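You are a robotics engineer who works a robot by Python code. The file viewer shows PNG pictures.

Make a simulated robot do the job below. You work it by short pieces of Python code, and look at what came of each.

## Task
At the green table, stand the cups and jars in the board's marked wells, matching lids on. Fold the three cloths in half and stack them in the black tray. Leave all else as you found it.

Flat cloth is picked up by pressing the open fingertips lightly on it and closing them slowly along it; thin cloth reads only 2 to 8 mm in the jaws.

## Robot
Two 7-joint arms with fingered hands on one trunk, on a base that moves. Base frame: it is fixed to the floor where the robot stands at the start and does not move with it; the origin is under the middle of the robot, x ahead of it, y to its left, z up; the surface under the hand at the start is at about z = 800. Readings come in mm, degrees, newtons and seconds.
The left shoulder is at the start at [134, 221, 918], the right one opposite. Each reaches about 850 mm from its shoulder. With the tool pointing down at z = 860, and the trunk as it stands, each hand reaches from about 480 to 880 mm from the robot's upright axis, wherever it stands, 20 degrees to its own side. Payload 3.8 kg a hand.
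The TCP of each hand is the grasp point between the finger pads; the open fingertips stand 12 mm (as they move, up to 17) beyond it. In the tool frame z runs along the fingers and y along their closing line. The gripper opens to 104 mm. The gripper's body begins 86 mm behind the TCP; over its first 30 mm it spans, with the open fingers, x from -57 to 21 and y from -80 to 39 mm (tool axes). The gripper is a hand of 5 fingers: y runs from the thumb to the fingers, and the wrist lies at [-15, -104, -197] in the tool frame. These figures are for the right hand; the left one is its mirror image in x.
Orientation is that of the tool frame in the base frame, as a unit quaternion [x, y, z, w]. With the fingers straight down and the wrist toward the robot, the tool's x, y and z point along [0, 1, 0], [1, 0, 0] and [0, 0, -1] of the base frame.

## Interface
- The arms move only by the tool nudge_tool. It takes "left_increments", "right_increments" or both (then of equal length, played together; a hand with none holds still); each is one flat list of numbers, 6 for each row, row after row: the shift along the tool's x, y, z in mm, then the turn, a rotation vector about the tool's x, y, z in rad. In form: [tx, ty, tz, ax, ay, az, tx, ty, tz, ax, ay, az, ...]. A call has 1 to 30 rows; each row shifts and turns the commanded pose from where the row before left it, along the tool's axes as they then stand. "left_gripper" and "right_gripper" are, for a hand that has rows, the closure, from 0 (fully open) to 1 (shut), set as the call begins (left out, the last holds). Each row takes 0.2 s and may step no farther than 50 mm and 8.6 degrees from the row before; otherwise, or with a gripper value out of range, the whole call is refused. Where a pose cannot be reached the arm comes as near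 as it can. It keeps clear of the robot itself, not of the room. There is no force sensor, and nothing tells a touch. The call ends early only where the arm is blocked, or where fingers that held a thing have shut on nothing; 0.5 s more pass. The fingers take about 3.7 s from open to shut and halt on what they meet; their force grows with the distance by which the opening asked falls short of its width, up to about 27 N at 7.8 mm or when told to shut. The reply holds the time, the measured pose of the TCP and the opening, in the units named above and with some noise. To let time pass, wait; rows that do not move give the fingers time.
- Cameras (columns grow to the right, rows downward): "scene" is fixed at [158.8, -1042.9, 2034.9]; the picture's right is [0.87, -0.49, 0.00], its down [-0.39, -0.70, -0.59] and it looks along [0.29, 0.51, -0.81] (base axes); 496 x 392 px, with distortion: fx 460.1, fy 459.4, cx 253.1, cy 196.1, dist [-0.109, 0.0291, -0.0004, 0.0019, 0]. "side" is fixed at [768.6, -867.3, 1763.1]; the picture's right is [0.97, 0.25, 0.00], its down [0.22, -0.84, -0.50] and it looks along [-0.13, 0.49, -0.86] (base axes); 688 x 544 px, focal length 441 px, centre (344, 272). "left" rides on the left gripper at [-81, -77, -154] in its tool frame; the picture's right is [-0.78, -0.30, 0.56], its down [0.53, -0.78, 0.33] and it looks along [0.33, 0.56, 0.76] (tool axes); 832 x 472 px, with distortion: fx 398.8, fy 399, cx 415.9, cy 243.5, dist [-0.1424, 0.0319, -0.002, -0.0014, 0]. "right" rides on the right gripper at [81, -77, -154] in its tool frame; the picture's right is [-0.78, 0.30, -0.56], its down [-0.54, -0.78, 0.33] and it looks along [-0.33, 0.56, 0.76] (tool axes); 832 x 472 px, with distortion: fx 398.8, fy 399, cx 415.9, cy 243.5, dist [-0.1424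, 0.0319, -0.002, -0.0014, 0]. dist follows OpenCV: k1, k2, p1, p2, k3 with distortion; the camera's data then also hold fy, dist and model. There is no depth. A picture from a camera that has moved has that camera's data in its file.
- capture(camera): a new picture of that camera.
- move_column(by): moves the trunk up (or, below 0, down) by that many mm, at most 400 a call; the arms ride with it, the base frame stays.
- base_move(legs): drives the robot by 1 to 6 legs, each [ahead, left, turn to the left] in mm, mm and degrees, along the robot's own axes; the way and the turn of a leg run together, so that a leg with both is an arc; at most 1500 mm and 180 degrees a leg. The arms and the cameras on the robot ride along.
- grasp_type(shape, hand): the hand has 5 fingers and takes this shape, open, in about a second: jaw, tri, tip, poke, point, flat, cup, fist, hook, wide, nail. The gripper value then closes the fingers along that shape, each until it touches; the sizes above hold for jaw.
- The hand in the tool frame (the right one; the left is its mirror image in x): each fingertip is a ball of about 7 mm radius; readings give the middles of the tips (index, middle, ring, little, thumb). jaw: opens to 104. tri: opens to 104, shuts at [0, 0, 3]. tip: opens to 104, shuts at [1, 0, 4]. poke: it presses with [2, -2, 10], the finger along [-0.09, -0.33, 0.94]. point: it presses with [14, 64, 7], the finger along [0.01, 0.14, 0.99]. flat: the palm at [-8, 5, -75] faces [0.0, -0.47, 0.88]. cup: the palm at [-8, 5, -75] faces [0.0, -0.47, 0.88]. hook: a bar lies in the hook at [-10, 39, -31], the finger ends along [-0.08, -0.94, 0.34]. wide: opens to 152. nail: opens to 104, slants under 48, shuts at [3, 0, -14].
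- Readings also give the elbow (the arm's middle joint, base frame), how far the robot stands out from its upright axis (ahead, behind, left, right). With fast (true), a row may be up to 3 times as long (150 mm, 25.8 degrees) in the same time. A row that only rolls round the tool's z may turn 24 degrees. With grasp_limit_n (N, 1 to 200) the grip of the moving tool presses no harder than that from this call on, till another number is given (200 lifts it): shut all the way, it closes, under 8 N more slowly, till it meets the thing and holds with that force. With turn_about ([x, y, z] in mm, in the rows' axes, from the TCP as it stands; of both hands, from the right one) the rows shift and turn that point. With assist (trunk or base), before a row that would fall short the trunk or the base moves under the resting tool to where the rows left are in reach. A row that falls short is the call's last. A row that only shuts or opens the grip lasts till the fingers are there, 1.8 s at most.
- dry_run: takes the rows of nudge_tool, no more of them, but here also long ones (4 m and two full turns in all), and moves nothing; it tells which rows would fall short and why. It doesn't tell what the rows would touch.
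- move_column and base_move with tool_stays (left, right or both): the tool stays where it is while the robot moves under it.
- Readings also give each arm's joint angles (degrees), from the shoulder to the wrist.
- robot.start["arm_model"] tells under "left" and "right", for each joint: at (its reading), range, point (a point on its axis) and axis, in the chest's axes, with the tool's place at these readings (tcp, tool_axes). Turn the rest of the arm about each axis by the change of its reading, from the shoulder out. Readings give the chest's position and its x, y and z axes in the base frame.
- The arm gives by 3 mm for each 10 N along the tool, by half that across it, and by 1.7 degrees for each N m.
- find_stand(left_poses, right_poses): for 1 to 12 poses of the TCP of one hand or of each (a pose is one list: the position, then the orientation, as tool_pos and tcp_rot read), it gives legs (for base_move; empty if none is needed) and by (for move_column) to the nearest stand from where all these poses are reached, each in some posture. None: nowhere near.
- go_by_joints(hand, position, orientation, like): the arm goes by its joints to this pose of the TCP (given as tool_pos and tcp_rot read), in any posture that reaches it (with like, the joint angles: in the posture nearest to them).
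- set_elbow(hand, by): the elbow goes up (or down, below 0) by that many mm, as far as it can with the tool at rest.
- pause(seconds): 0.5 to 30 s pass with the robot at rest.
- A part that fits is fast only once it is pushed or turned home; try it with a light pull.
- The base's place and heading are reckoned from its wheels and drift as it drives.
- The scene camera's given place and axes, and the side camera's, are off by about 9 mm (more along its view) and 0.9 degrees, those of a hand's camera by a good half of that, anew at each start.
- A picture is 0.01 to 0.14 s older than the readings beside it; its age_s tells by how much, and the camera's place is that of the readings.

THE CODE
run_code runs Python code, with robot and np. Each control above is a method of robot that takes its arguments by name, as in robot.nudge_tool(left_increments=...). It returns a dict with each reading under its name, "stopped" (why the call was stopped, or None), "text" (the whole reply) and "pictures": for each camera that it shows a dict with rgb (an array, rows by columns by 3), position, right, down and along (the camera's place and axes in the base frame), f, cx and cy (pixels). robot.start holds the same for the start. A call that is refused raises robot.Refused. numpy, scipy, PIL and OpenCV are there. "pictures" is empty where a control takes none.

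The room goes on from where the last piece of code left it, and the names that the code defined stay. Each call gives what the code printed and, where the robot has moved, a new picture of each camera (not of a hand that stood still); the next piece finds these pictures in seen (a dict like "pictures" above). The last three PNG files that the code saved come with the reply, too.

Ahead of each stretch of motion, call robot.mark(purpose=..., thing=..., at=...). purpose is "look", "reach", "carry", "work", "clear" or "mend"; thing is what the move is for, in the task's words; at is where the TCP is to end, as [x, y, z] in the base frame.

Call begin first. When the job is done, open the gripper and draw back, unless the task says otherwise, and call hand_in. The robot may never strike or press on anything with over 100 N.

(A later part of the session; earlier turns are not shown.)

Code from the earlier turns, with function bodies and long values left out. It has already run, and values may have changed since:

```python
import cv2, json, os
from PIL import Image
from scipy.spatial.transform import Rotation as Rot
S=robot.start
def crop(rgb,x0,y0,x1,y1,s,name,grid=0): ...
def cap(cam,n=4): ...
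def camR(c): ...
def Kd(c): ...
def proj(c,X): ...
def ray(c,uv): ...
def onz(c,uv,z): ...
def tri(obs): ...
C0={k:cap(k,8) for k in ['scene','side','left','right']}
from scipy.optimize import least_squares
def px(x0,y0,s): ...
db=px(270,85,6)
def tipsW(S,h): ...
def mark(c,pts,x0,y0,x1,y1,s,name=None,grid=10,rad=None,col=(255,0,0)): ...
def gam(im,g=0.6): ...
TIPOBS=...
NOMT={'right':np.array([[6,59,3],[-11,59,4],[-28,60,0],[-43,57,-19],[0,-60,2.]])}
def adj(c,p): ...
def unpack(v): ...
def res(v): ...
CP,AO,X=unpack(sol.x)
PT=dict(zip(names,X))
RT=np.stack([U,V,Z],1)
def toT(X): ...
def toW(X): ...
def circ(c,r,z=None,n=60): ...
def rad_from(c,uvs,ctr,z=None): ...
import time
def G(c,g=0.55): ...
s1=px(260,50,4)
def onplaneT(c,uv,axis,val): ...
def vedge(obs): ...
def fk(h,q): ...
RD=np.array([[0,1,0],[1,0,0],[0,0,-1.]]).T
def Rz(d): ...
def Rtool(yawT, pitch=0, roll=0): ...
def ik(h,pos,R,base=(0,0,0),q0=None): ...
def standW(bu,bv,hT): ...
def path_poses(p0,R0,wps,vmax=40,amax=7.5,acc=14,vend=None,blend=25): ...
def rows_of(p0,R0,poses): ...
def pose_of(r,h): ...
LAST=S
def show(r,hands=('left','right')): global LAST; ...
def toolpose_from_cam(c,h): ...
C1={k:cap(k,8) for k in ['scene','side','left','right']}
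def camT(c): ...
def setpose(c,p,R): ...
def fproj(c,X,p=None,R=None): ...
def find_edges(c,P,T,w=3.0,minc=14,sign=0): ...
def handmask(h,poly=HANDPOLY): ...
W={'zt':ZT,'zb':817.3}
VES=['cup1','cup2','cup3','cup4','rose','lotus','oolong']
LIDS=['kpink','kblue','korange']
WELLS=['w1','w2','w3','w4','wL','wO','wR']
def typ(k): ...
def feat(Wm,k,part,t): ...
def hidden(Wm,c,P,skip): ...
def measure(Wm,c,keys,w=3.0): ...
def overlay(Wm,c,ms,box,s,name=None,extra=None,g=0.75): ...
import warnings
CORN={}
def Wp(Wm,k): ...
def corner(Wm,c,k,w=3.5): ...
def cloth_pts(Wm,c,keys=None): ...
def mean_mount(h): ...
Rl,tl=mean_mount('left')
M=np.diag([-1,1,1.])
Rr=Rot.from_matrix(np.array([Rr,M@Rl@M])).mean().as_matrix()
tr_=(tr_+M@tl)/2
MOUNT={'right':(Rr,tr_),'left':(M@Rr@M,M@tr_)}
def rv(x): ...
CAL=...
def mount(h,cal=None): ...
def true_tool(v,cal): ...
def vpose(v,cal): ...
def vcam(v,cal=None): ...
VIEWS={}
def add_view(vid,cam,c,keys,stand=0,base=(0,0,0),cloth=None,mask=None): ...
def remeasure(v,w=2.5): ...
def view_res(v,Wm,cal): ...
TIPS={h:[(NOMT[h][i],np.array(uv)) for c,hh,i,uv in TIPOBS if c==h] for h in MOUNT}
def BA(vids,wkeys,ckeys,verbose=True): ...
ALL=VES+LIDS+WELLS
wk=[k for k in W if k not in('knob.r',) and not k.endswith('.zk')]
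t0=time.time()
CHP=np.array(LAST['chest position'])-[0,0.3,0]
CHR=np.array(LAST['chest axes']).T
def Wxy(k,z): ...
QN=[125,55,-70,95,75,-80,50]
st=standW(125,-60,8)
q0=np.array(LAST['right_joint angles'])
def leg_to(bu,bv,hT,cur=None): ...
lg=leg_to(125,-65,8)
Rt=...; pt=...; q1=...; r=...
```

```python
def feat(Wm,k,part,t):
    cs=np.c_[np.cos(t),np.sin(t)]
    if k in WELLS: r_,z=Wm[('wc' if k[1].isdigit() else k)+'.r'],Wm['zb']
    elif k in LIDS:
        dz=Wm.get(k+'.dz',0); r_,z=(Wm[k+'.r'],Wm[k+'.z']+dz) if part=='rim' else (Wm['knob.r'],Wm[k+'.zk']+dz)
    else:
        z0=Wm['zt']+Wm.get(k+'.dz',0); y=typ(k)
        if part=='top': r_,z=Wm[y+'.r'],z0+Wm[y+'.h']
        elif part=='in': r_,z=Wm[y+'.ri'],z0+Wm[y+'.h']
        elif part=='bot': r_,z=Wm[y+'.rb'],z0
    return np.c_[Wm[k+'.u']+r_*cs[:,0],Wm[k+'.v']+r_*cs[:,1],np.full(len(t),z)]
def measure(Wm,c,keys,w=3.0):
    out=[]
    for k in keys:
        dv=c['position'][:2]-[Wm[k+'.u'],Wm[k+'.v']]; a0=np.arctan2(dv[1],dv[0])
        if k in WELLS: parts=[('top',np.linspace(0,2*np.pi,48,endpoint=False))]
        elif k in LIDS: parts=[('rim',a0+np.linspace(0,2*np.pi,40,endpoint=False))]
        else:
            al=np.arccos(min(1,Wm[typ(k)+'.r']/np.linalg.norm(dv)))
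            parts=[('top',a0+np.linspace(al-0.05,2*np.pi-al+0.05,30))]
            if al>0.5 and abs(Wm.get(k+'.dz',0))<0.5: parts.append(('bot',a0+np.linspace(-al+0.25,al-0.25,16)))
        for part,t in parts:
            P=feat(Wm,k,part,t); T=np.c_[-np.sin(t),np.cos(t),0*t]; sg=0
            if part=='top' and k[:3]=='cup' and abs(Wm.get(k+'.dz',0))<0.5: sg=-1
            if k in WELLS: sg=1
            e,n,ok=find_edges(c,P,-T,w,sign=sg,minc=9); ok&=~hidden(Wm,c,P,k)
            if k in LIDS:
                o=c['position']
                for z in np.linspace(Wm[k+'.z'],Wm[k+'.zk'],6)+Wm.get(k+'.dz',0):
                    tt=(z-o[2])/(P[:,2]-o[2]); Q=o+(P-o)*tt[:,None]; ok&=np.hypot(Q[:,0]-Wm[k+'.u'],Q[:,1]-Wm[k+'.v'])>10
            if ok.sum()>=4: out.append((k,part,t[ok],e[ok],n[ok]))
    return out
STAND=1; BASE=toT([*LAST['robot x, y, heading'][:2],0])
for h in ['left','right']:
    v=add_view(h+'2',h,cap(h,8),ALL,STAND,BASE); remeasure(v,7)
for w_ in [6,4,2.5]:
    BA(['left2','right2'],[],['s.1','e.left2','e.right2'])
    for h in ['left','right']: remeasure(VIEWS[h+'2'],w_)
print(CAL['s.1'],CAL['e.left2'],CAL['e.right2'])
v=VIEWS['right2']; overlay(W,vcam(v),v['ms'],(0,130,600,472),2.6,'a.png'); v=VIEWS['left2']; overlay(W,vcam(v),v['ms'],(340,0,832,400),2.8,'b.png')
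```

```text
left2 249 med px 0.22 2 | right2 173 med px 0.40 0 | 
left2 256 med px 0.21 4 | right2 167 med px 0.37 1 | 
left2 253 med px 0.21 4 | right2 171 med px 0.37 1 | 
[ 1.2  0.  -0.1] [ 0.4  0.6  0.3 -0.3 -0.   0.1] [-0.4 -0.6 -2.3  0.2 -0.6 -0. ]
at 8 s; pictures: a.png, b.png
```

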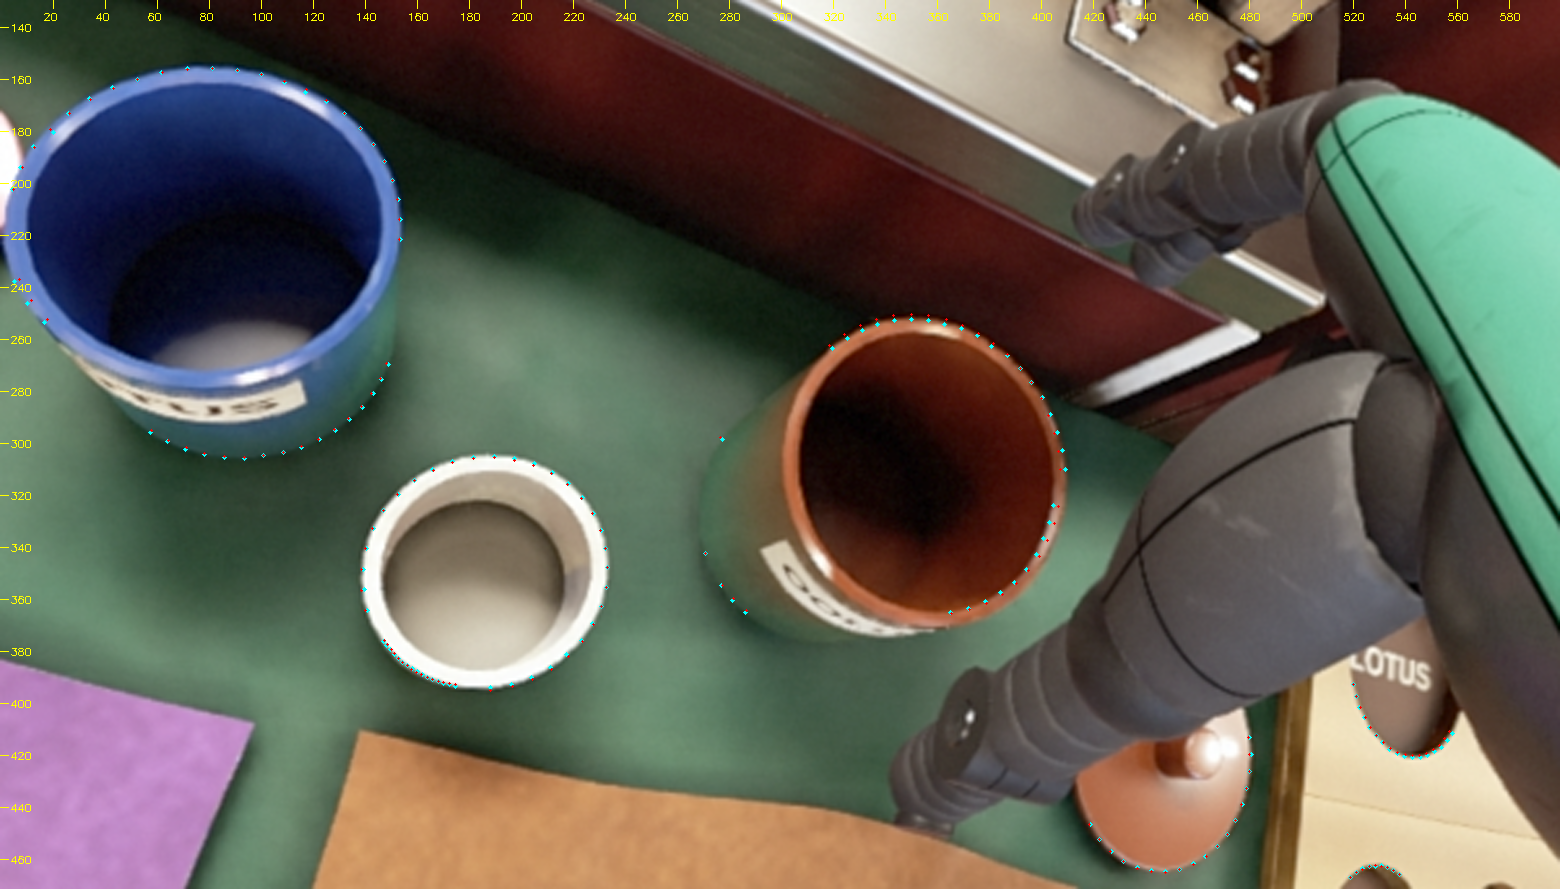

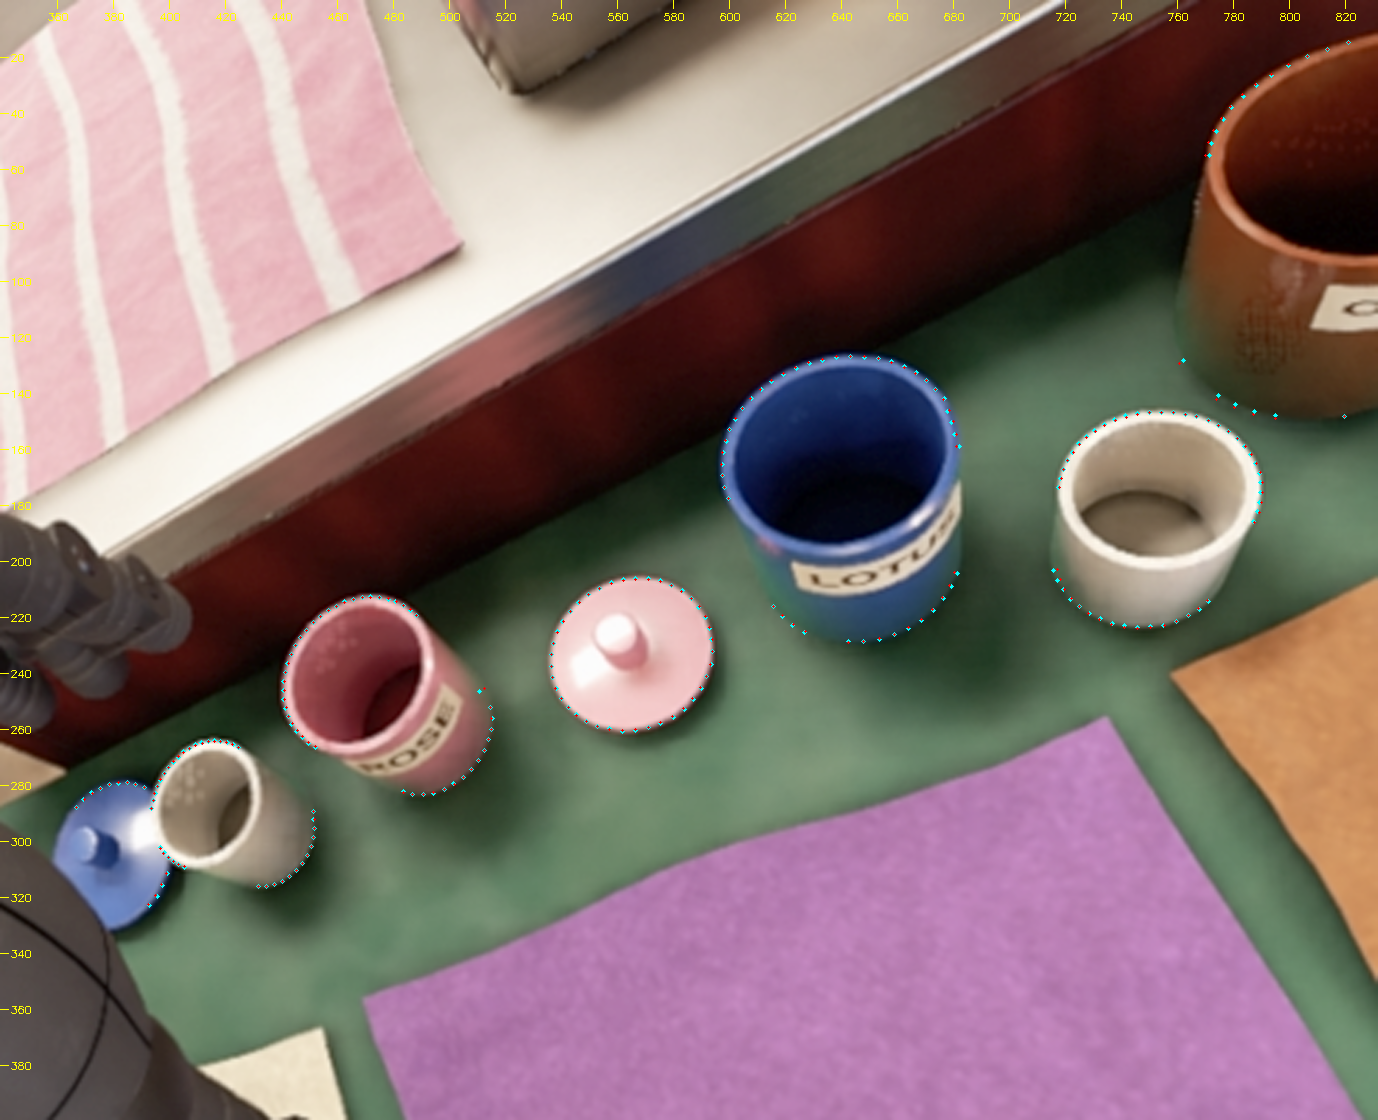

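```python
for y in ['cup','rose','lotus','oolong']: W[y+'.ri']=W[y+'.r']-3.3
def measure(Wm,c,keys,w=3.0):
    out=[]
    for k in keys:
        dv=c['position'][:2]-[Wm[k+'.u'],Wm[k+'.v']]; a0=np.arctan2(dv[1],dv[0]); ontab=abs(Wm.get(k+'.dz',0))<0.5
        if k in WELLS: parts=[('top',np.linspace(0,2*np.pi,48,endpoint=False))]
        elif k in LIDS: parts=[('rim',a0+np.linspace(0,2*np.pi,40,endpoint=False))]
        else:
            al=np.arccos(min(1,Wm[typ(k)+'.r']/np.linalg.norm(dv)))
            parts=[('top',a0+np.linspace(al-0.05,2*np.pi-al+0.05,30))]
            if al>0.5 and ontab: parts.append(('bot',a0+np.linspace(-al+0.25,al-0.25,16)))
            if np.linalg.norm(np.r_[dv,c['position'][2]-860])<380: parts.append(('in',a0+np.linspace(0,2*np.pi,36,endpoint=False)))
        for part,t in parts:
            P=feat(Wm,k,part,t); T=np.c_[-np.sin(t),np.cos(t),0*t]; sg=0
            if part=='top' and k in VES and ontab: sg=-1
            if k in WELLS or part=='in': sg=1
            e,n,ok=find_edges(c,P,-T,w,sign=sg,minc=9); ok&=~hidden(Wm,c,P,k)
            if k in LIDS:
                o=c['position']
                for z in np.linspace(Wm[k+'.z'],Wm[k+'.zk'],6)+Wm.get(k+'.dz',0):
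                    tt=(z-o[2])/(P[:,2]-o[2]); Q=o+(P-o)*tt[:,None]; ok&=np.hypot(Q[:,0]-Wm[k+'.u'],Q[:,1]-Wm[k+'.v'])>10
            if ok.sum()>=4: out.append((k,part,t[ok],e[ok],n[ok]))
    return out
wk=[k for k in W if k not in('knob.r',) and not k.endswith('.zk')]
for it in range(2):
    for v in VIEWS.values(): remeasure(v,2.5 if it==0 else 1.8)
    BA(list(VIEWS),wk,list(CAL))
print({k:round(float(v),1) for k,v in W.items() if k[:-2] not in CORN}); print({k:np.round(v,2).tolist() for k,v in CAL.items()})
v=VIEWS['right2']; overlay(W,vcam(v),v['ms'],(0,130,600,472),2.6,'a.png')
cl=vcam(VIEWS['left2']); cr=vcam(v)
print('counter edge',tri([(vcam(VIEWS['left1']),(366,91)),(vcam(VIEWS['scene1']),s1(75,97))]))
print(onplaneT({**cr,'position':toW(cr['position']),'right':toW(cr['right']),'down':toW(cr['down']),'along':toW(cr['along'])},[(60,6),(300,131),(508,247)],2,897))
print(onz(cl,[(380,196),(560,98),(716,2)],897), onz(vcam(VIEWS['side1']),[db(870,1105),db(1310,312),db(1100,680)],897))
```

```text
scene1 735 med px 0.14 9 | side1 671 med px 0.11 11 | left0 175 med px 0.12 1 | left1 234 med px 0.12 4 | right0 199 med px 0.11 3 | right1 326 med px 0.11 5 | left2 324 med px 0.11 4 | right2 257 med px 0.10 1 | 
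scene1 743 med px 0.15 9 | side1 671 med px 0.11 10 | left0 177 med px 0.11 1 | left1 239 med px 0.12 5 | right0 199 med px 0.11 3 | right1 327 med px 0.11 5 | left2 322 med px 0.11 4 | right2 275 med px 0.11 1 | 
{'zt': 802.0, 'zb': 817.4, 'cup1.u': 742.2, 'cup1.v': 441.1, 'cup.r': 24.3, 'cup.h': 43.8, 'cup.rb': 23.2, 'cup2.u': 769.0, 'cup2.v': 375.8, 'cup3.u': 771.0, 'cup3.v': 227.4, 'cup4.u': 733.6, 'cup4.v': -83.3, 'rose.u': 784.2, 'rose.v': 150.8, 'rose.r': 28.5, 'rose.h': 58.5, 'rose.rb': 27.2, 'lotus.u': 774.1, 'lotus.v': -11.6, 'lotus.r': 32.3, 'lotus.h': 68.7, 'lotus.rb': 31.4, 'oolong.u': 779.9, 'oolong.v': -163.9, 'oolong.r': 36.3, 'oolong.h': 73.9, 'oolong.rb': 35.0, 'kpink.u': 773.1, 'kpink.v': 69.6, 'kpink.r': 28.2, 'kpink.z': 809.8, 'kpink.zk': 828.0, 'kblue.u': 785.9, 'kblue.v': 298.1, 'kblue.r': 32.0, 'kblue.z': 809.6, 'kblue.zk': 828.0, 'korange.u': 739.2, 'korange.v': -293.4, 'korange.r': 36.4, 'korange.z': 809.2, 'korange.zk': 828.0, 'knob.r': 7.6, 'w1.u': 690.1, 'w1.v': -390.3, 'wc.r': 25.6, 'w2.u': 690.1, 'w2.v': -462.2, 'w3.u': 690.4, 'w3.v': -534.4, 'w4.u': 690.7, 'w4.v': -606.3, 'wL.u': 788.9, 'wL.v': -400.2, 'wL.r': 33.1, 'wO.u': 789.2, 'wO.v': -498.6, 'wO.r': 36.7, 'wR.u': 790.3, 'wR.v': -596.1, 'wR.r': 29.6, 'cup.ri': 20.8, 'rose.ri': 25.2, 'lotus.ri': 29.0, 'oolong.ri': 32.9}
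{'scene': [-3.02, 3.39, 9.71, -0.14, -0.05, -0.37], 'side': [0.79, 1.58, -0.39, -0.14, 0.06, -0.21], 'm.left': [-0.33, 0.55, -0.55, 0.07, 0.17, 0.21], 'm.right': [4.24, 1.75, -4.2, -0.4, 0.09, -0.39], 'a.left': [0.48, 0.03, 3.63, 0.0, 0.01, -0.26], 'a.right': [0.15, 0.13, -2.21, -0.17, 0.17, 0.3], 'e.left0': [0.1, -0.6, 1.12, 0.24, -0.17, -0.2], 'e.left1': [-0.4, 0.26, -0.4, -0.1, 0.13, 0.04], 'e.right0': [0.59, 0.25, 0.05, -0.09, 0.04, 0.03], 'e.right1': [-0.15, 0.13, 0.35, -0.1, 0.1, 0.07], 'e.left2': [0.41, 0.35, 0.12, -0.14, 0.04, 0.04], 's.1': [0.88, -0.79, -0.0], 'e.right2': [-0.4, -0.36, -0.91, 0.12, -0.07, 0.04]}
counter edge (array([855.6, 364.1, 896.6]), [array([1.8, 0.6]), array([ 0.1, -0.6])])
[[ 860.7   44.9  897. ]
 [ 862.   -90.6  897. ]
 [ 860.5 -262.1  897. ]]
[[ 855.6  214.9  897. ]
 [ 849.1   18.7  897. ]
 [ 857.3 -124.   897. ]] [[ 855.1 -125.5  897. ]
 [ 853.1  359.1  897. ]
 [ 852.   109.9  897. ]]
at 8 s; pictures: a.png
```

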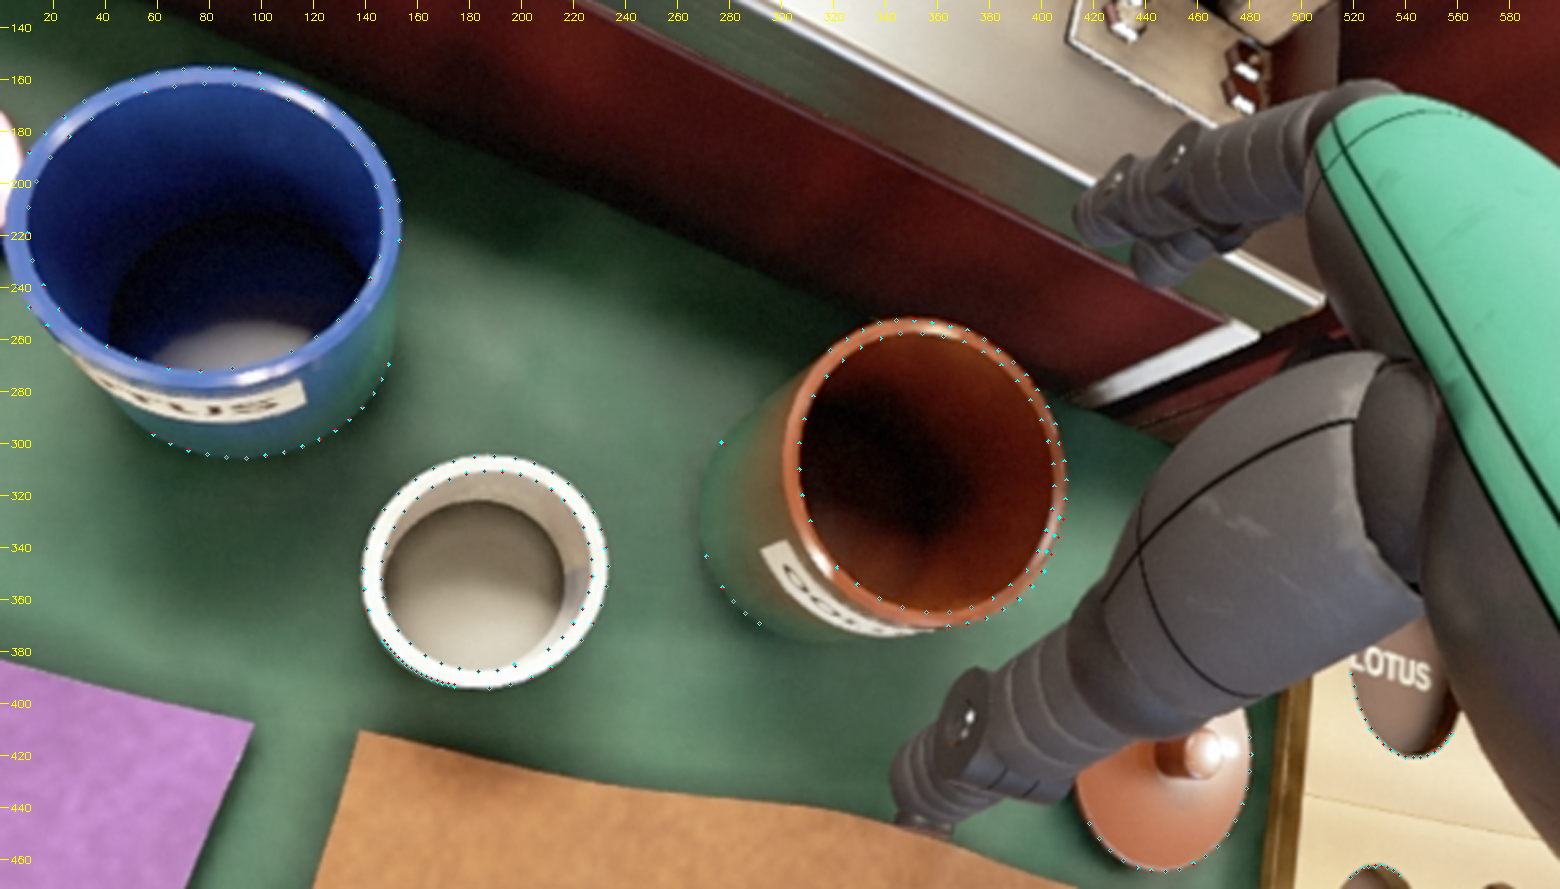

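```python
def RTt(yaw,pitch=0,roll=0): return RT.T@Rtool(yaw,pitch,roll)
def ypr(R): return Rot.from_matrix(R@RD.T).as_euler('ZYX',degrees=True)
def told_now(h,n=6):
    q=camT(cap(h,n)); Rc,tc=MOUNT[h]; R=q['R']@Rc.T; return q['position']-R@tc,R
CMD={'right':(toT(pt),RT.T@Rt),'left':told_now('left')}
OFF={}   # true minus commanded: (dp, dR)
def set_off(v):
    h=v['cam']; p,R=true_tool(v,CAL); OFF[h]=(p-CMD[h][0],R@CMD[h][1].T)
    print(h,'true',p,ypr(R),'off',OFF[h][0],np.round(np.degrees(Rot.from_matrix(OFF[h][1]).as_rotvec()),2).tolist())
set_off(VIEWS['right2']); set_off(VIEWS['left2'])
def to_cmd(h,w): return (np.array(w[0],float)-OFF[h][0],OFF[h][1].T@w[1])+tuple(w[2:])
def est(h): return CMD[h][0]+OFF[h][0],OFF[h][1]@CMD[h][1]
def plan(h,wps,**kw): return path_poses(*CMD[h],[to_cmd(h,w) for w in wps],**kw)
def run(poses,grips={},limit=None,dry=False,quiet=False,**extra):
    n=max(len(p) for p in poses.values())
    poses={h:list(p)+[p[-1]]*(n-len(p)) for h,p in poses.items()}
    if dry:
        idx=np.unique(np.linspace(0,n-1,min(n,30)).round().astype(int))
        d=robot.dry_run(**{h+'_increments':rows_of(*CMD[h],[p[i] for i in idx]) for h,p in poses.items()}); print(n,'rows;',[(k,v) for k,v in d.items() if 'short' in k or 'reach' in k] or d['text'][:200]); return d
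    for i in range(0,n,30):
        kw={h+'_increments':rows_of(*CMD[h],p[i:i+30]) for h,p in poses.items()}
        if i==0:
            for h,g in grips.items(): kw[h+'_gripper']=float(g)
            if limit: kw['grasp_limit_n']=limit
        r=robot.nudge_tool(**kw,**extra)
        for h,p in poses.items(): CMD[h]=p[min(i+29,n-1)]
        if r['stopped'] or 'short' in r['text']: print(r['text']); break
    show(r,() if quiet else tuple(poses))
    for h in poses:
        p,R=pose_of(r,h); print('  ',h,'rows',n,'meas-cmd',toT(p)-CMD[h][0],np.degrees(Rot.from_matrix(RT.T@R@CMD[h][1].T).as_rotvec()),'w',r[h+'_width'])
    return r
def hold(h,n=1): return [CMD[h]]*n
def mk(purpose,thing,p): robot.mark(purpose=purpose,thing=thing,at=[round(float(x),1) for x in toW(p)])
def clos(w): return float(np.clip(1-w/103.,0,1))
def top(k): return np.array([W[k+'.u'],W[k+'.v'],W['zt']+W.get(k+'.dz',0)+W[typ(k)+'.h']])
g=top('oolong')+[0,0,-9]; Rg=RTt(-25)
pr=plan('right',[(g+[0,0,35],Rg),(g,Rg)],vmax=25,acc=8,vend=4,blend=12)
pl=plan('left',[(np.array([520,400,1020.]),RTt(15))],vmax=40)
d=run({'right':pr,'left':pl},dry=True)
```

```text
right true [ 768.5 -164.8  930.4] [-9.7  0.2  0.3] off [ 0.5 -1.8 -4.6] [0.3, 0.16, 0.29]
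left true [ 665.7  129.1 1020.8] [ 8.4  0.5 -0.6] off [ 1.8 -0.4  3.7] [-0.13, 0.05, -0.22]
11 rows; [('every row is in reach', '')]
at 8 s; pictures: scene, side
```

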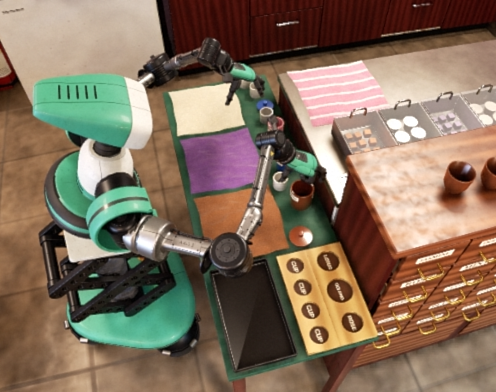

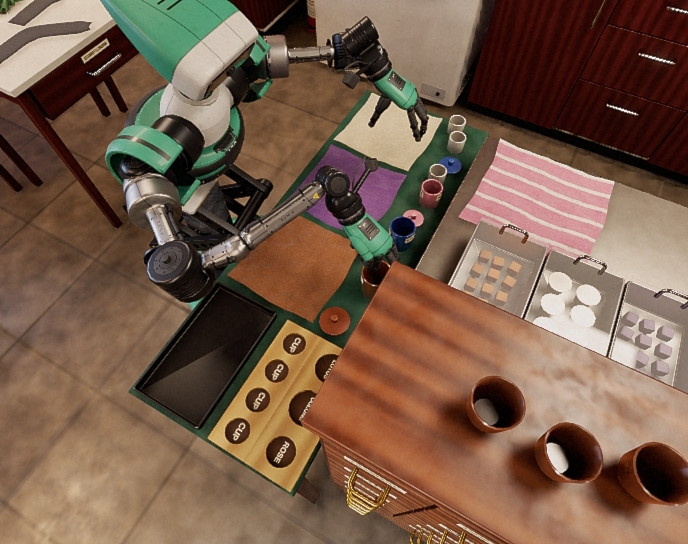

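```python
mk('reach','OOLONG jar',g)
r=run({'right':pr,'left':pl},grips={'right':clos(90)}); print(r['right_fingertips'])
```

```text
t 10.5 stopped None base [103.9, -92.6, -6.1] chest [161.5, -99.3, 1032.5]
right T [ 779.2 -162.6  871.2] ypr [-25.4  -0.3  -0.1] w 90.3 q [108.0, 42.8, -83.3, 98.3, 54.1, -95.3, 85.2] elbT [ 507.9 -409.9 1027. ]
left T [ 516.4  401.5 1015.2] ypr [15.1 -0.3 -0. ] w 103.7 q [96.2, 96.5, -44.4, 118.9, 89.3, -87.3, 30.0] elbT [ 136.   456.6 1043.9]
   right rows 11 meas-cmd [-0.2 -0.5 -0.4] [ 0.  -0.1 -0.2] w 90.3
   left rows 11 meas-cmd [-1.8  1.  -1.1] [-0.1 -0.3 -0.1] w 103.7
[[7.9, 51.5, 4.2], [-8.8, 53.0, 3.7], [-24.6, -7.0, -54.3], [-36.4, -7.4, -62.5], [0.0, -54.2, 3.0]]
at 11 s; pictures: scene, right, left, side
```

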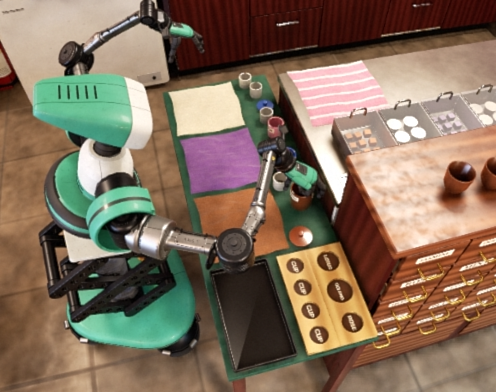

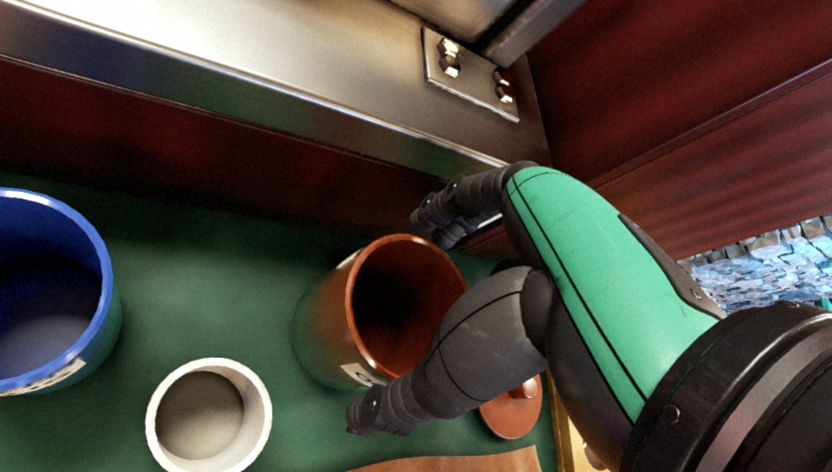

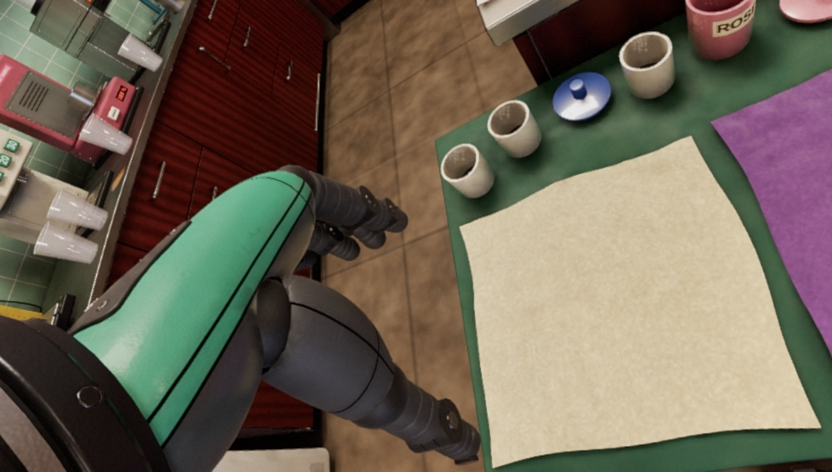

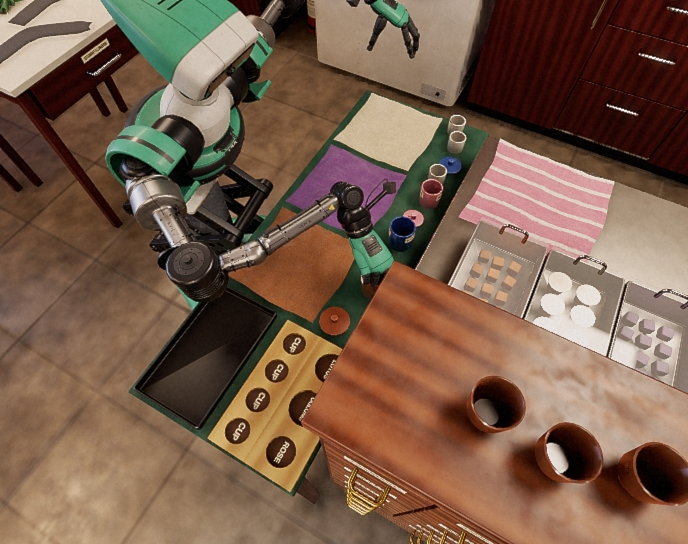

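```python
PALM=np.array([(500,160),(560,160),(640,205),(725,308),(832,295),(832,472),(600,472),(572,428),(546,368),(490,400),(450,420),(412,380),(420,345),(440,305),(470,280),(495,258),(500,235)])
def dynmask(h,tips=None):
    tips=np.array(LAST[h+'_fingertips'] if tips is None else tips); Rc,tc=mount(h); uv=fproj(C0[h],tips,tc,Rc)
    f=(lambda p:np.array(p,float)) if h=='right' else (lambda p:np.c_[822-np.atleast_2d(p)[:,0],np.atleast_2d(p)[:,1]+6].reshape(np.shape(p)))
    m=np.zeros((472,832),np.uint8); cv2.fillPoly(m,[f(PALM).astype(np.int32)],1)
    def caps(a,ra,b,rb_):
        for s in np.linspace(0,1,25): cv2.circle(m,tuple(np.round(a+(b-a)*s).astype(int).tolist()),int(ra+(rb_-ra)*s),1,-1)
    for i in range(4):
        if tips[i][2]<-30: continue
        base=f([505,190])+f([20*i,15*i])-f([0,0]); mid=0.45*base+0.55*uv[i]+(f([-12,-14])-f([0,0]))*min(1,(65-tips[i][1])/40)
        caps(base,28,mid,23); caps(mid,23,uv[i],17)
    caps(f([460,370]),48,uv[4],27)
    return cv2.dilate(m,np.ones((5,5),np.uint8))
NV=[3]
def look(h,keys=None,cloth=None,n=6,ws=(5,3,2),free=(),box=None,s=1.8,stand_free=False):
    vid=h+str(NV[0]); NV[0]+=1
    v=add_view(vid,h,cap(h,n),[k for k in (keys or ALL)],STAND,BASE,cloth=cloth,mask=dynmask(h))
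    prev=[x for x in VIEWS.values() if x['cam']==h and x is not v][-1]; CAL['e.'+vid]=CAL['e.'+prev['id']]*0.7
    for w_ in ws:
        remeasure(v,w_); BA([vid],list(free),['e.'+vid]+(['s.%d'%STAND] if stand_free else []),verbose=(w_==ws[-1]))
    print([(m[0],m[1],len(m[2])) for m in v['ms']],list(v['pts']),'e',np.round(CAL['e.'+vid],2).tolist())
    set_off(v)
    if box: overlay(W,vcam(v),v['ms'],box,s,'a.png')
    return v
v=look('right',box=(0,150,620,472),s=2.4)
p,R=true_tool(v,CAL); print('jar top in tool',R.T@(top('oolong')-p))
```

```text
right3 153 med px 0.24 0 | 
[('cup4', 'top', 23), ('cup4', 'in', 30), ('lotus', 'top', 10), ('lotus', 'bot', 16), ('lotus', 'in', 17), ('oolong', 'top', 8), ('oolong', 'bot', 9), ('oolong', 'in', 16), ('korange', 'rim', 18), ('w1', 'top', 6)] [] e [-0.1, -0.07, -1.15, 0.13, 0.02, 0.06]
right true [ 779.9 -163.8  867.1] [-25.1  -0.1  -0.1] off [ 0.5 -1.7 -4.4] [0.18, 0.15, 0.24]
jar top in tool [-0.1  0.1 -8.8]
at 11 s; pictures: a.png
```

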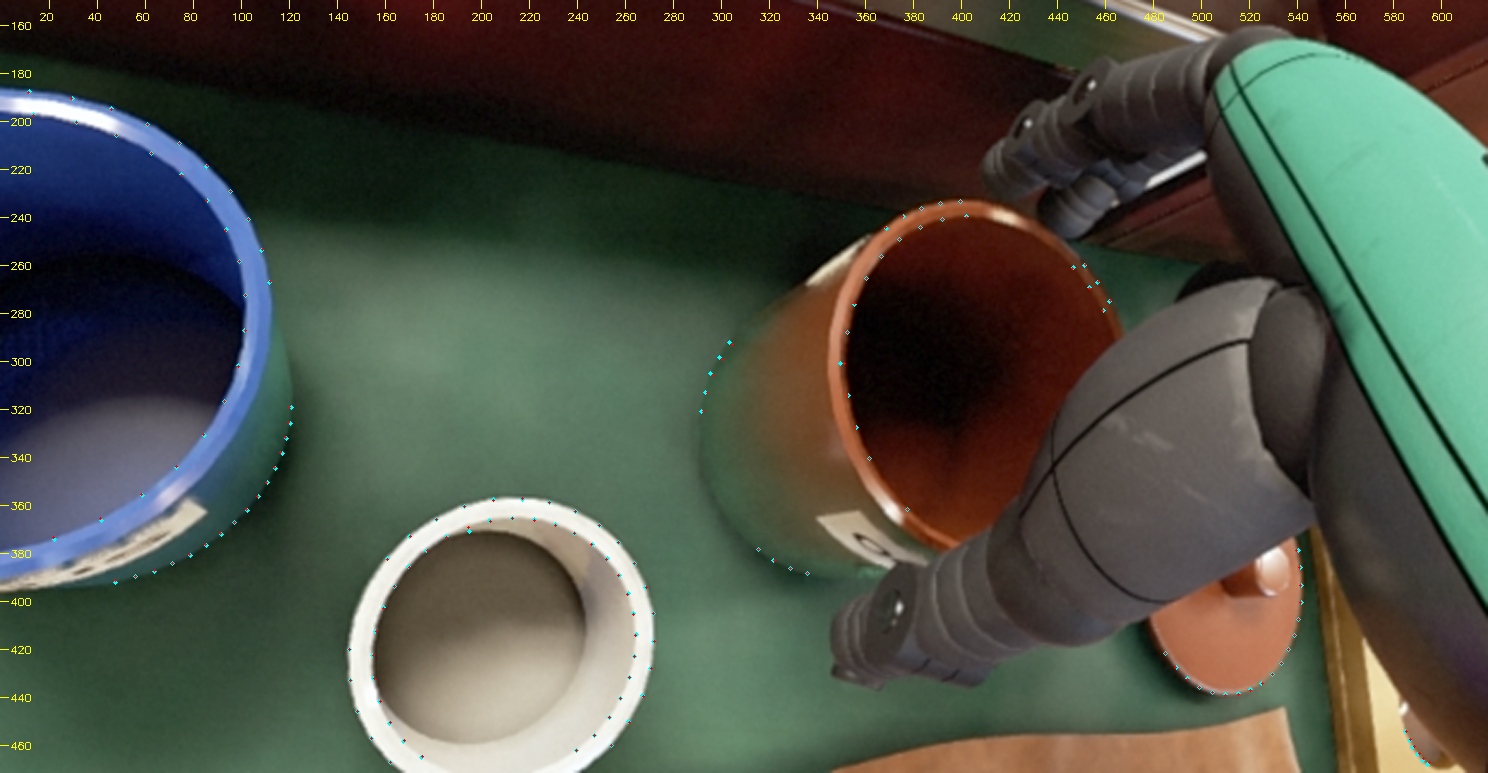

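```python
r=run({'right':hold('right',1)},grips={'right':1.0},limit=15); print(r['right_fingertips'])
```

```text
t 12.5 stopped None base [103.9, -92.6, -6.1] chest [161.5, -99.3, 1032.5]
right T [ 779.2 -162.4  871. ] ypr [-25.4  -0.3  -0.1] w 63.2 q [108.0, 42.8, -83.3, 98.3, 54.1, -95.3, 85.2] elbT [ 507.9 -409.9 1027. ]
   right rows 1 meas-cmd [-0.2 -0.3 -0.6] [ 0.  -0.1 -0.2] w 63.2
[[9.1, 37.3, 4.7], [-8.8, 36.5, 4.1], [-24.2, -6.6, -60.9], [-36.1, -7.8, -66.2], [-0.9, -42.1, 2.8]]
at 12 s; pictures: scene, right, side
```

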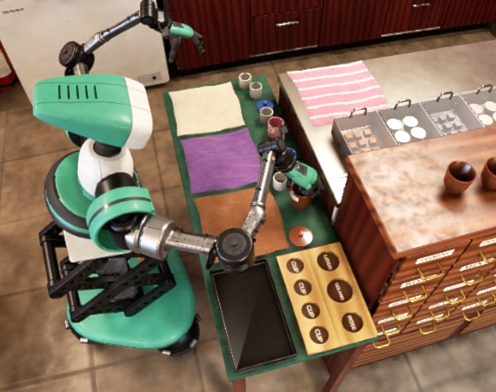

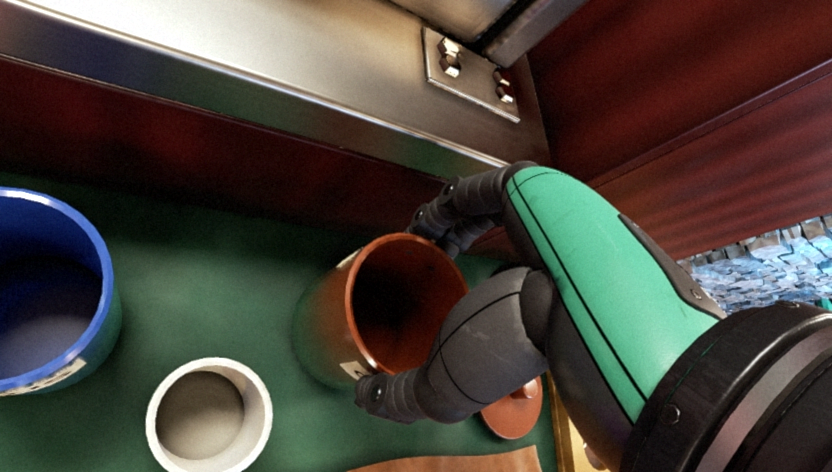

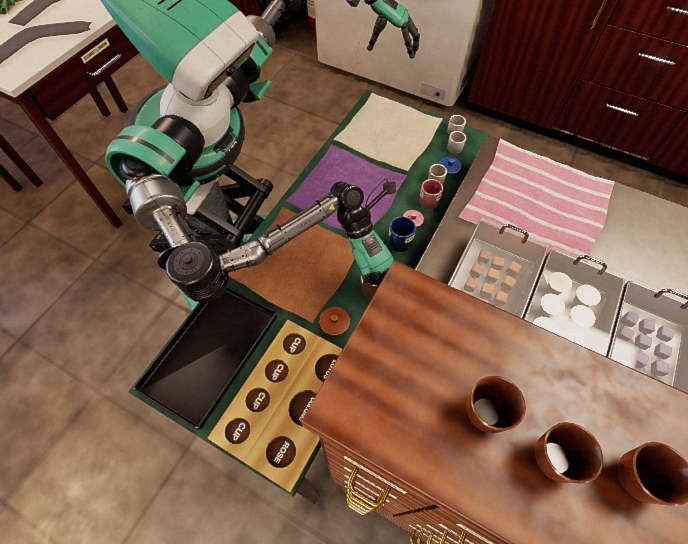

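```python
v=look('right',keys=['cup4','lotus','korange','w1'])
c=vcam(v); p,R=true_tool(v,CAL); tips=p+np.array(LAST['right_fingertips'])@R.T
t=np.linspace(0,2*np.pi,60)
im=mark(G(c,0.6),np.r_[feat(W,'oolong','top',t),feat(W,'oolong','in',t),feat(W,'oolong','bot',t)],270,160,540,440,5)
for X_ in tips[[0,1,4]]:
    q=fproj(c,X_[None])[0]; cv2.circle(im,(int((q[0]-270+.5)*5),int((q[1]-160+.5)*5)),int(7*399/((X_-c['position'])@c['along'])*5),(0,255,0),1)
Image.fromarray(im).save('a.png')
```

```text
right4 121 med px 0.21 0 | 
[('cup4', 'top', 23), ('cup4', 'in', 31), ('lotus', 'top', 10), ('lotus', 'bot', 16), ('lotus', 'in', 17), ('korange', 'rim', 18), ('w1', 'top', 6)] [] e [-0.07, -0.1, -1.03, 0.16, -0.02, 0.06]
right true [ 779.8 -163.6  867.1] [-25.   -0.1  -0.1] off [ 0.4 -1.6 -4.5] [0.2, 0.11, 0.26]
at 12 s; pictures: a.png
```

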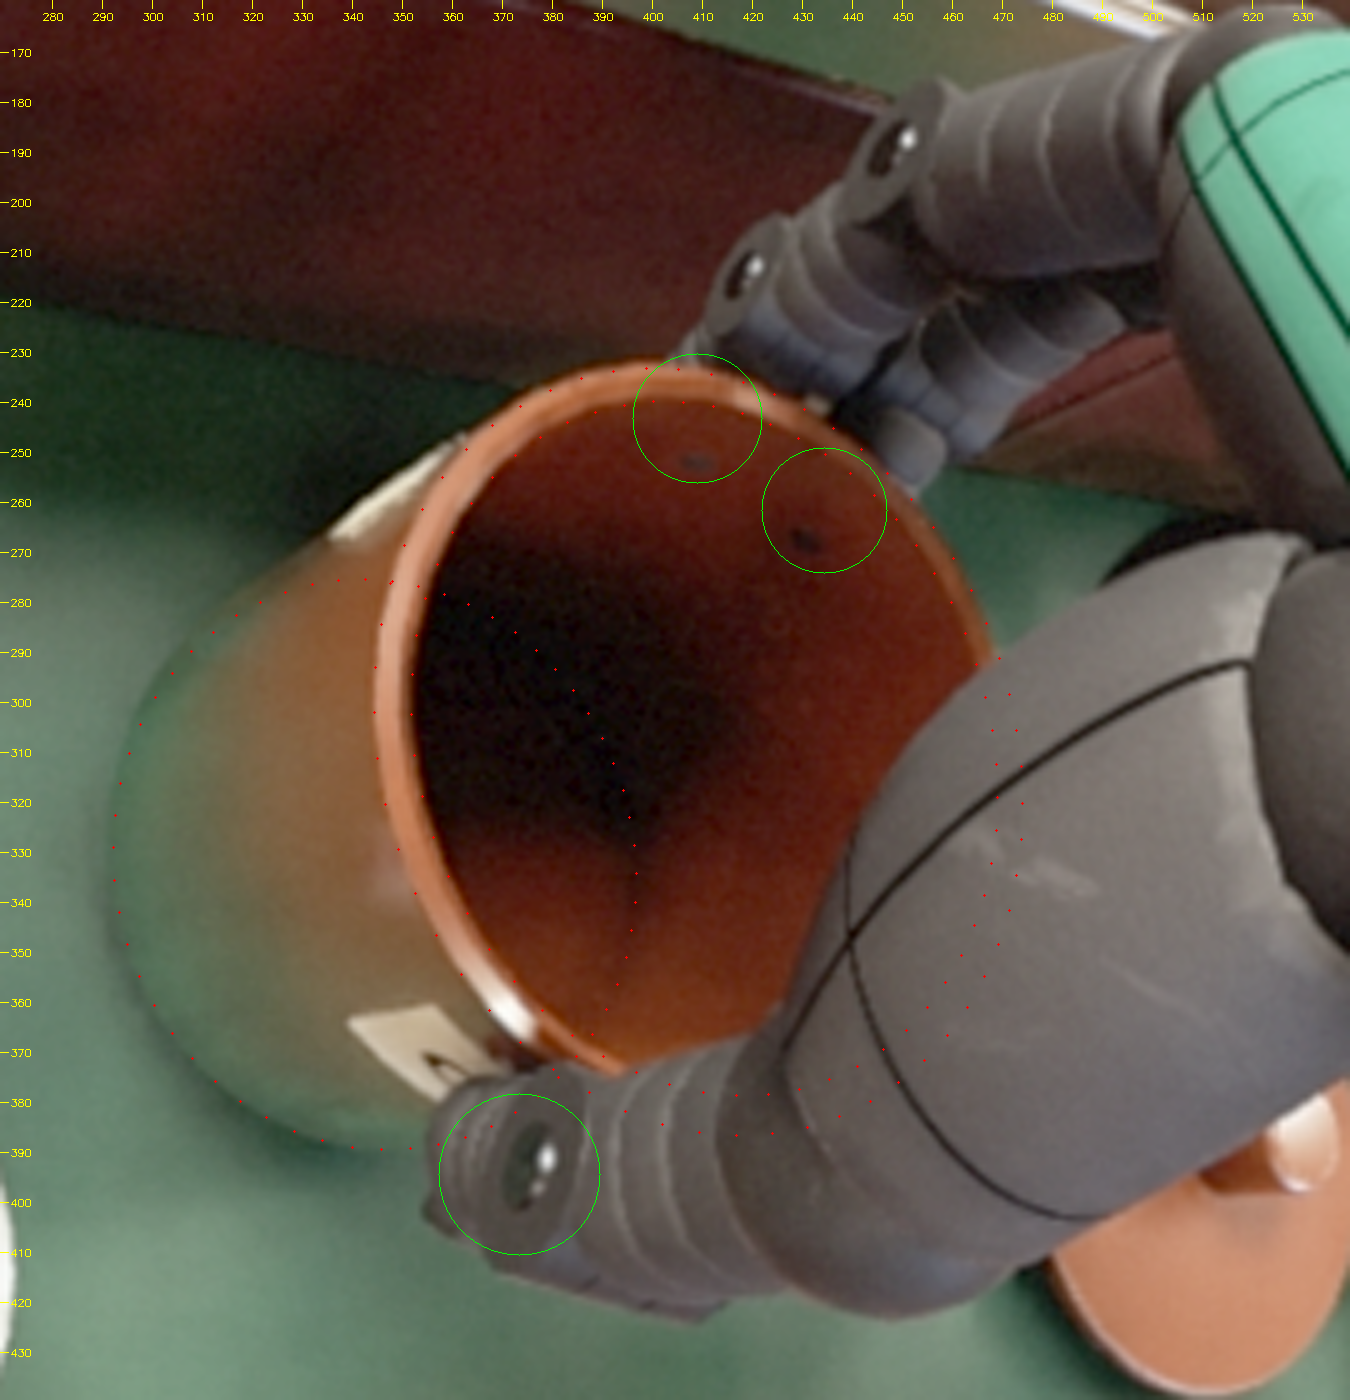

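```python
def wellp(k): return np.array([W[k+'.u'],W[k+'.v'],W['zb']])
p,R=est('right'); hg=p[2]-W['zt']   # TCP above the jar's bottom
Rw=RTt(-35); hov=wellp('wO')+[0,0,hg+7]
pr=plan('right',[(p+[-5,0,55],R,30),(hov+[-5,0,35],Rw,30),(hov,Rw)],vmax=38,acc=9,vend=5)
run({'right':pr},dry=True)
mk('carry','OOLONG jar',hov+[0,0,-15]); r=run({'right':pr}); print(r['right_fingertips'])
ALL.remove('oolong'); VES_ALL=list(VES); VES.remove('oolong')
```

```text
16 rows; [('every row is in reach', '')]
t 16.8 stopped None base [103.9, -92.6, -6.1] chest [161.5, -99.5, 1032.5]
right T [ 788.8 -497.4  894.6] ypr [-35.3  -0.4  -0. ] w 62.5 q [108.6, 77.7, -80.1, 89.5, 59.6, -79.4, 55.3] elbT [ 381.2 -531.5 1028. ]
   right rows 16 meas-cmd [-0.1 -0.3  0.7] [-0.  -0.2 -0. ] w 62.5
[[9.1, 37.3, 4.7], [-8.8, 36.5, 4.1], [-24.9, -3.8, -66.5], [-37.1, -6.3, -70.8], [-0.9, -42.1, 2.8]]
at 17 s; pictures: scene, right, side
```

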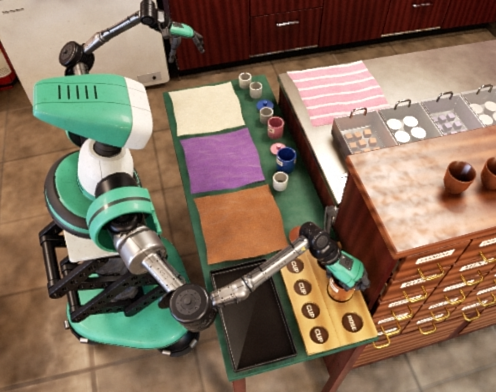

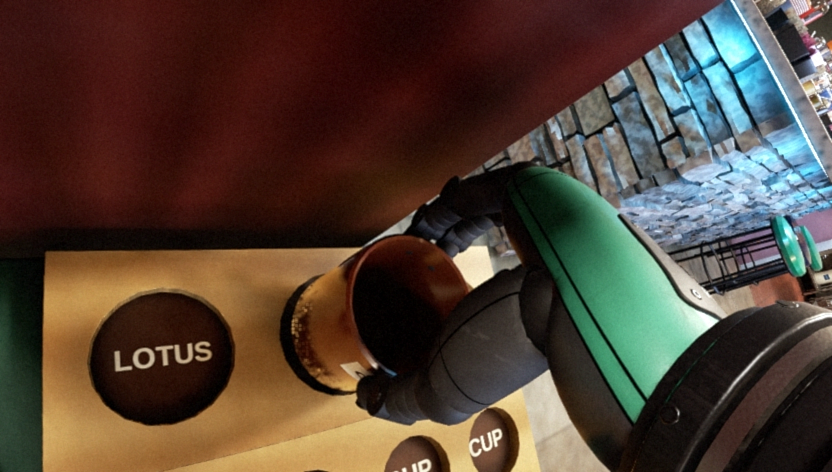

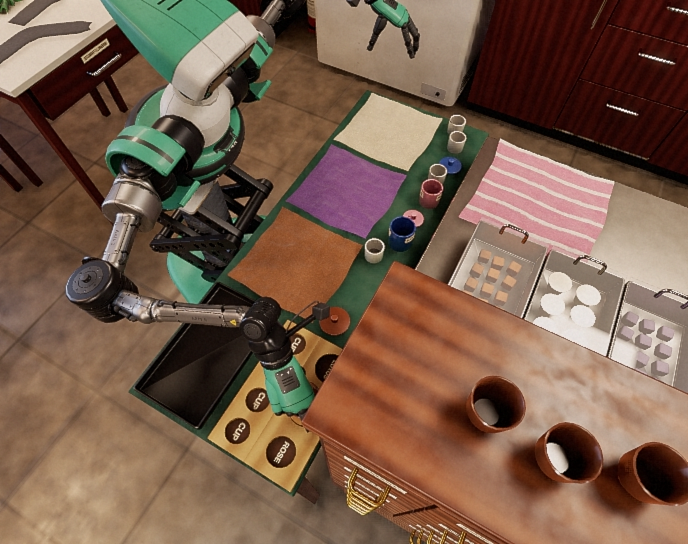

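```python
c=cap('right',10); mark(G(c,0.6),None,30,210,540,472,3,'b.png',20)
v=look('right',keys=['wL','w1','w2','w3','w4'])
c=vcam(v); p,R=true_tool(v,CAL); t=np.linspace(0,2*np.pi,90)
def ring(p,R,ctr,r_): return p+(np.c_[ctr[0]+r_*np.cos(t),ctr[1]+r_*np.sin(t),np.full(len(t),ctr[2])])@R.T
ex=np.r_[feat(W,'wO','top',t),ring(p,R,[0,0,-8.8],36.3),ring(p,R,[0,0,-8.8],32.9),ring(p,R,[0,0,65.1],35.2)]
overlay(W,c,v['ms'],(30,210,540,472),3,'a.png',extra=ex,g=0.6)
```

```text
right5 89 med px 0.31 0 | 
[('wL', 'top', 43), ('w3', 'top', 20), ('w4', 'top', 26)] [] e [-0.1, -1.95, -2.66, -0.02, -0.09, -0.2]
right true [ 789.1 -500.4  888.9] [-35.2  -0.3  -0.1] off [ 0.2 -3.3 -5. ] [-0.03, -0.1, 0.09]
at 17 s; pictures: b.png, a.png
```

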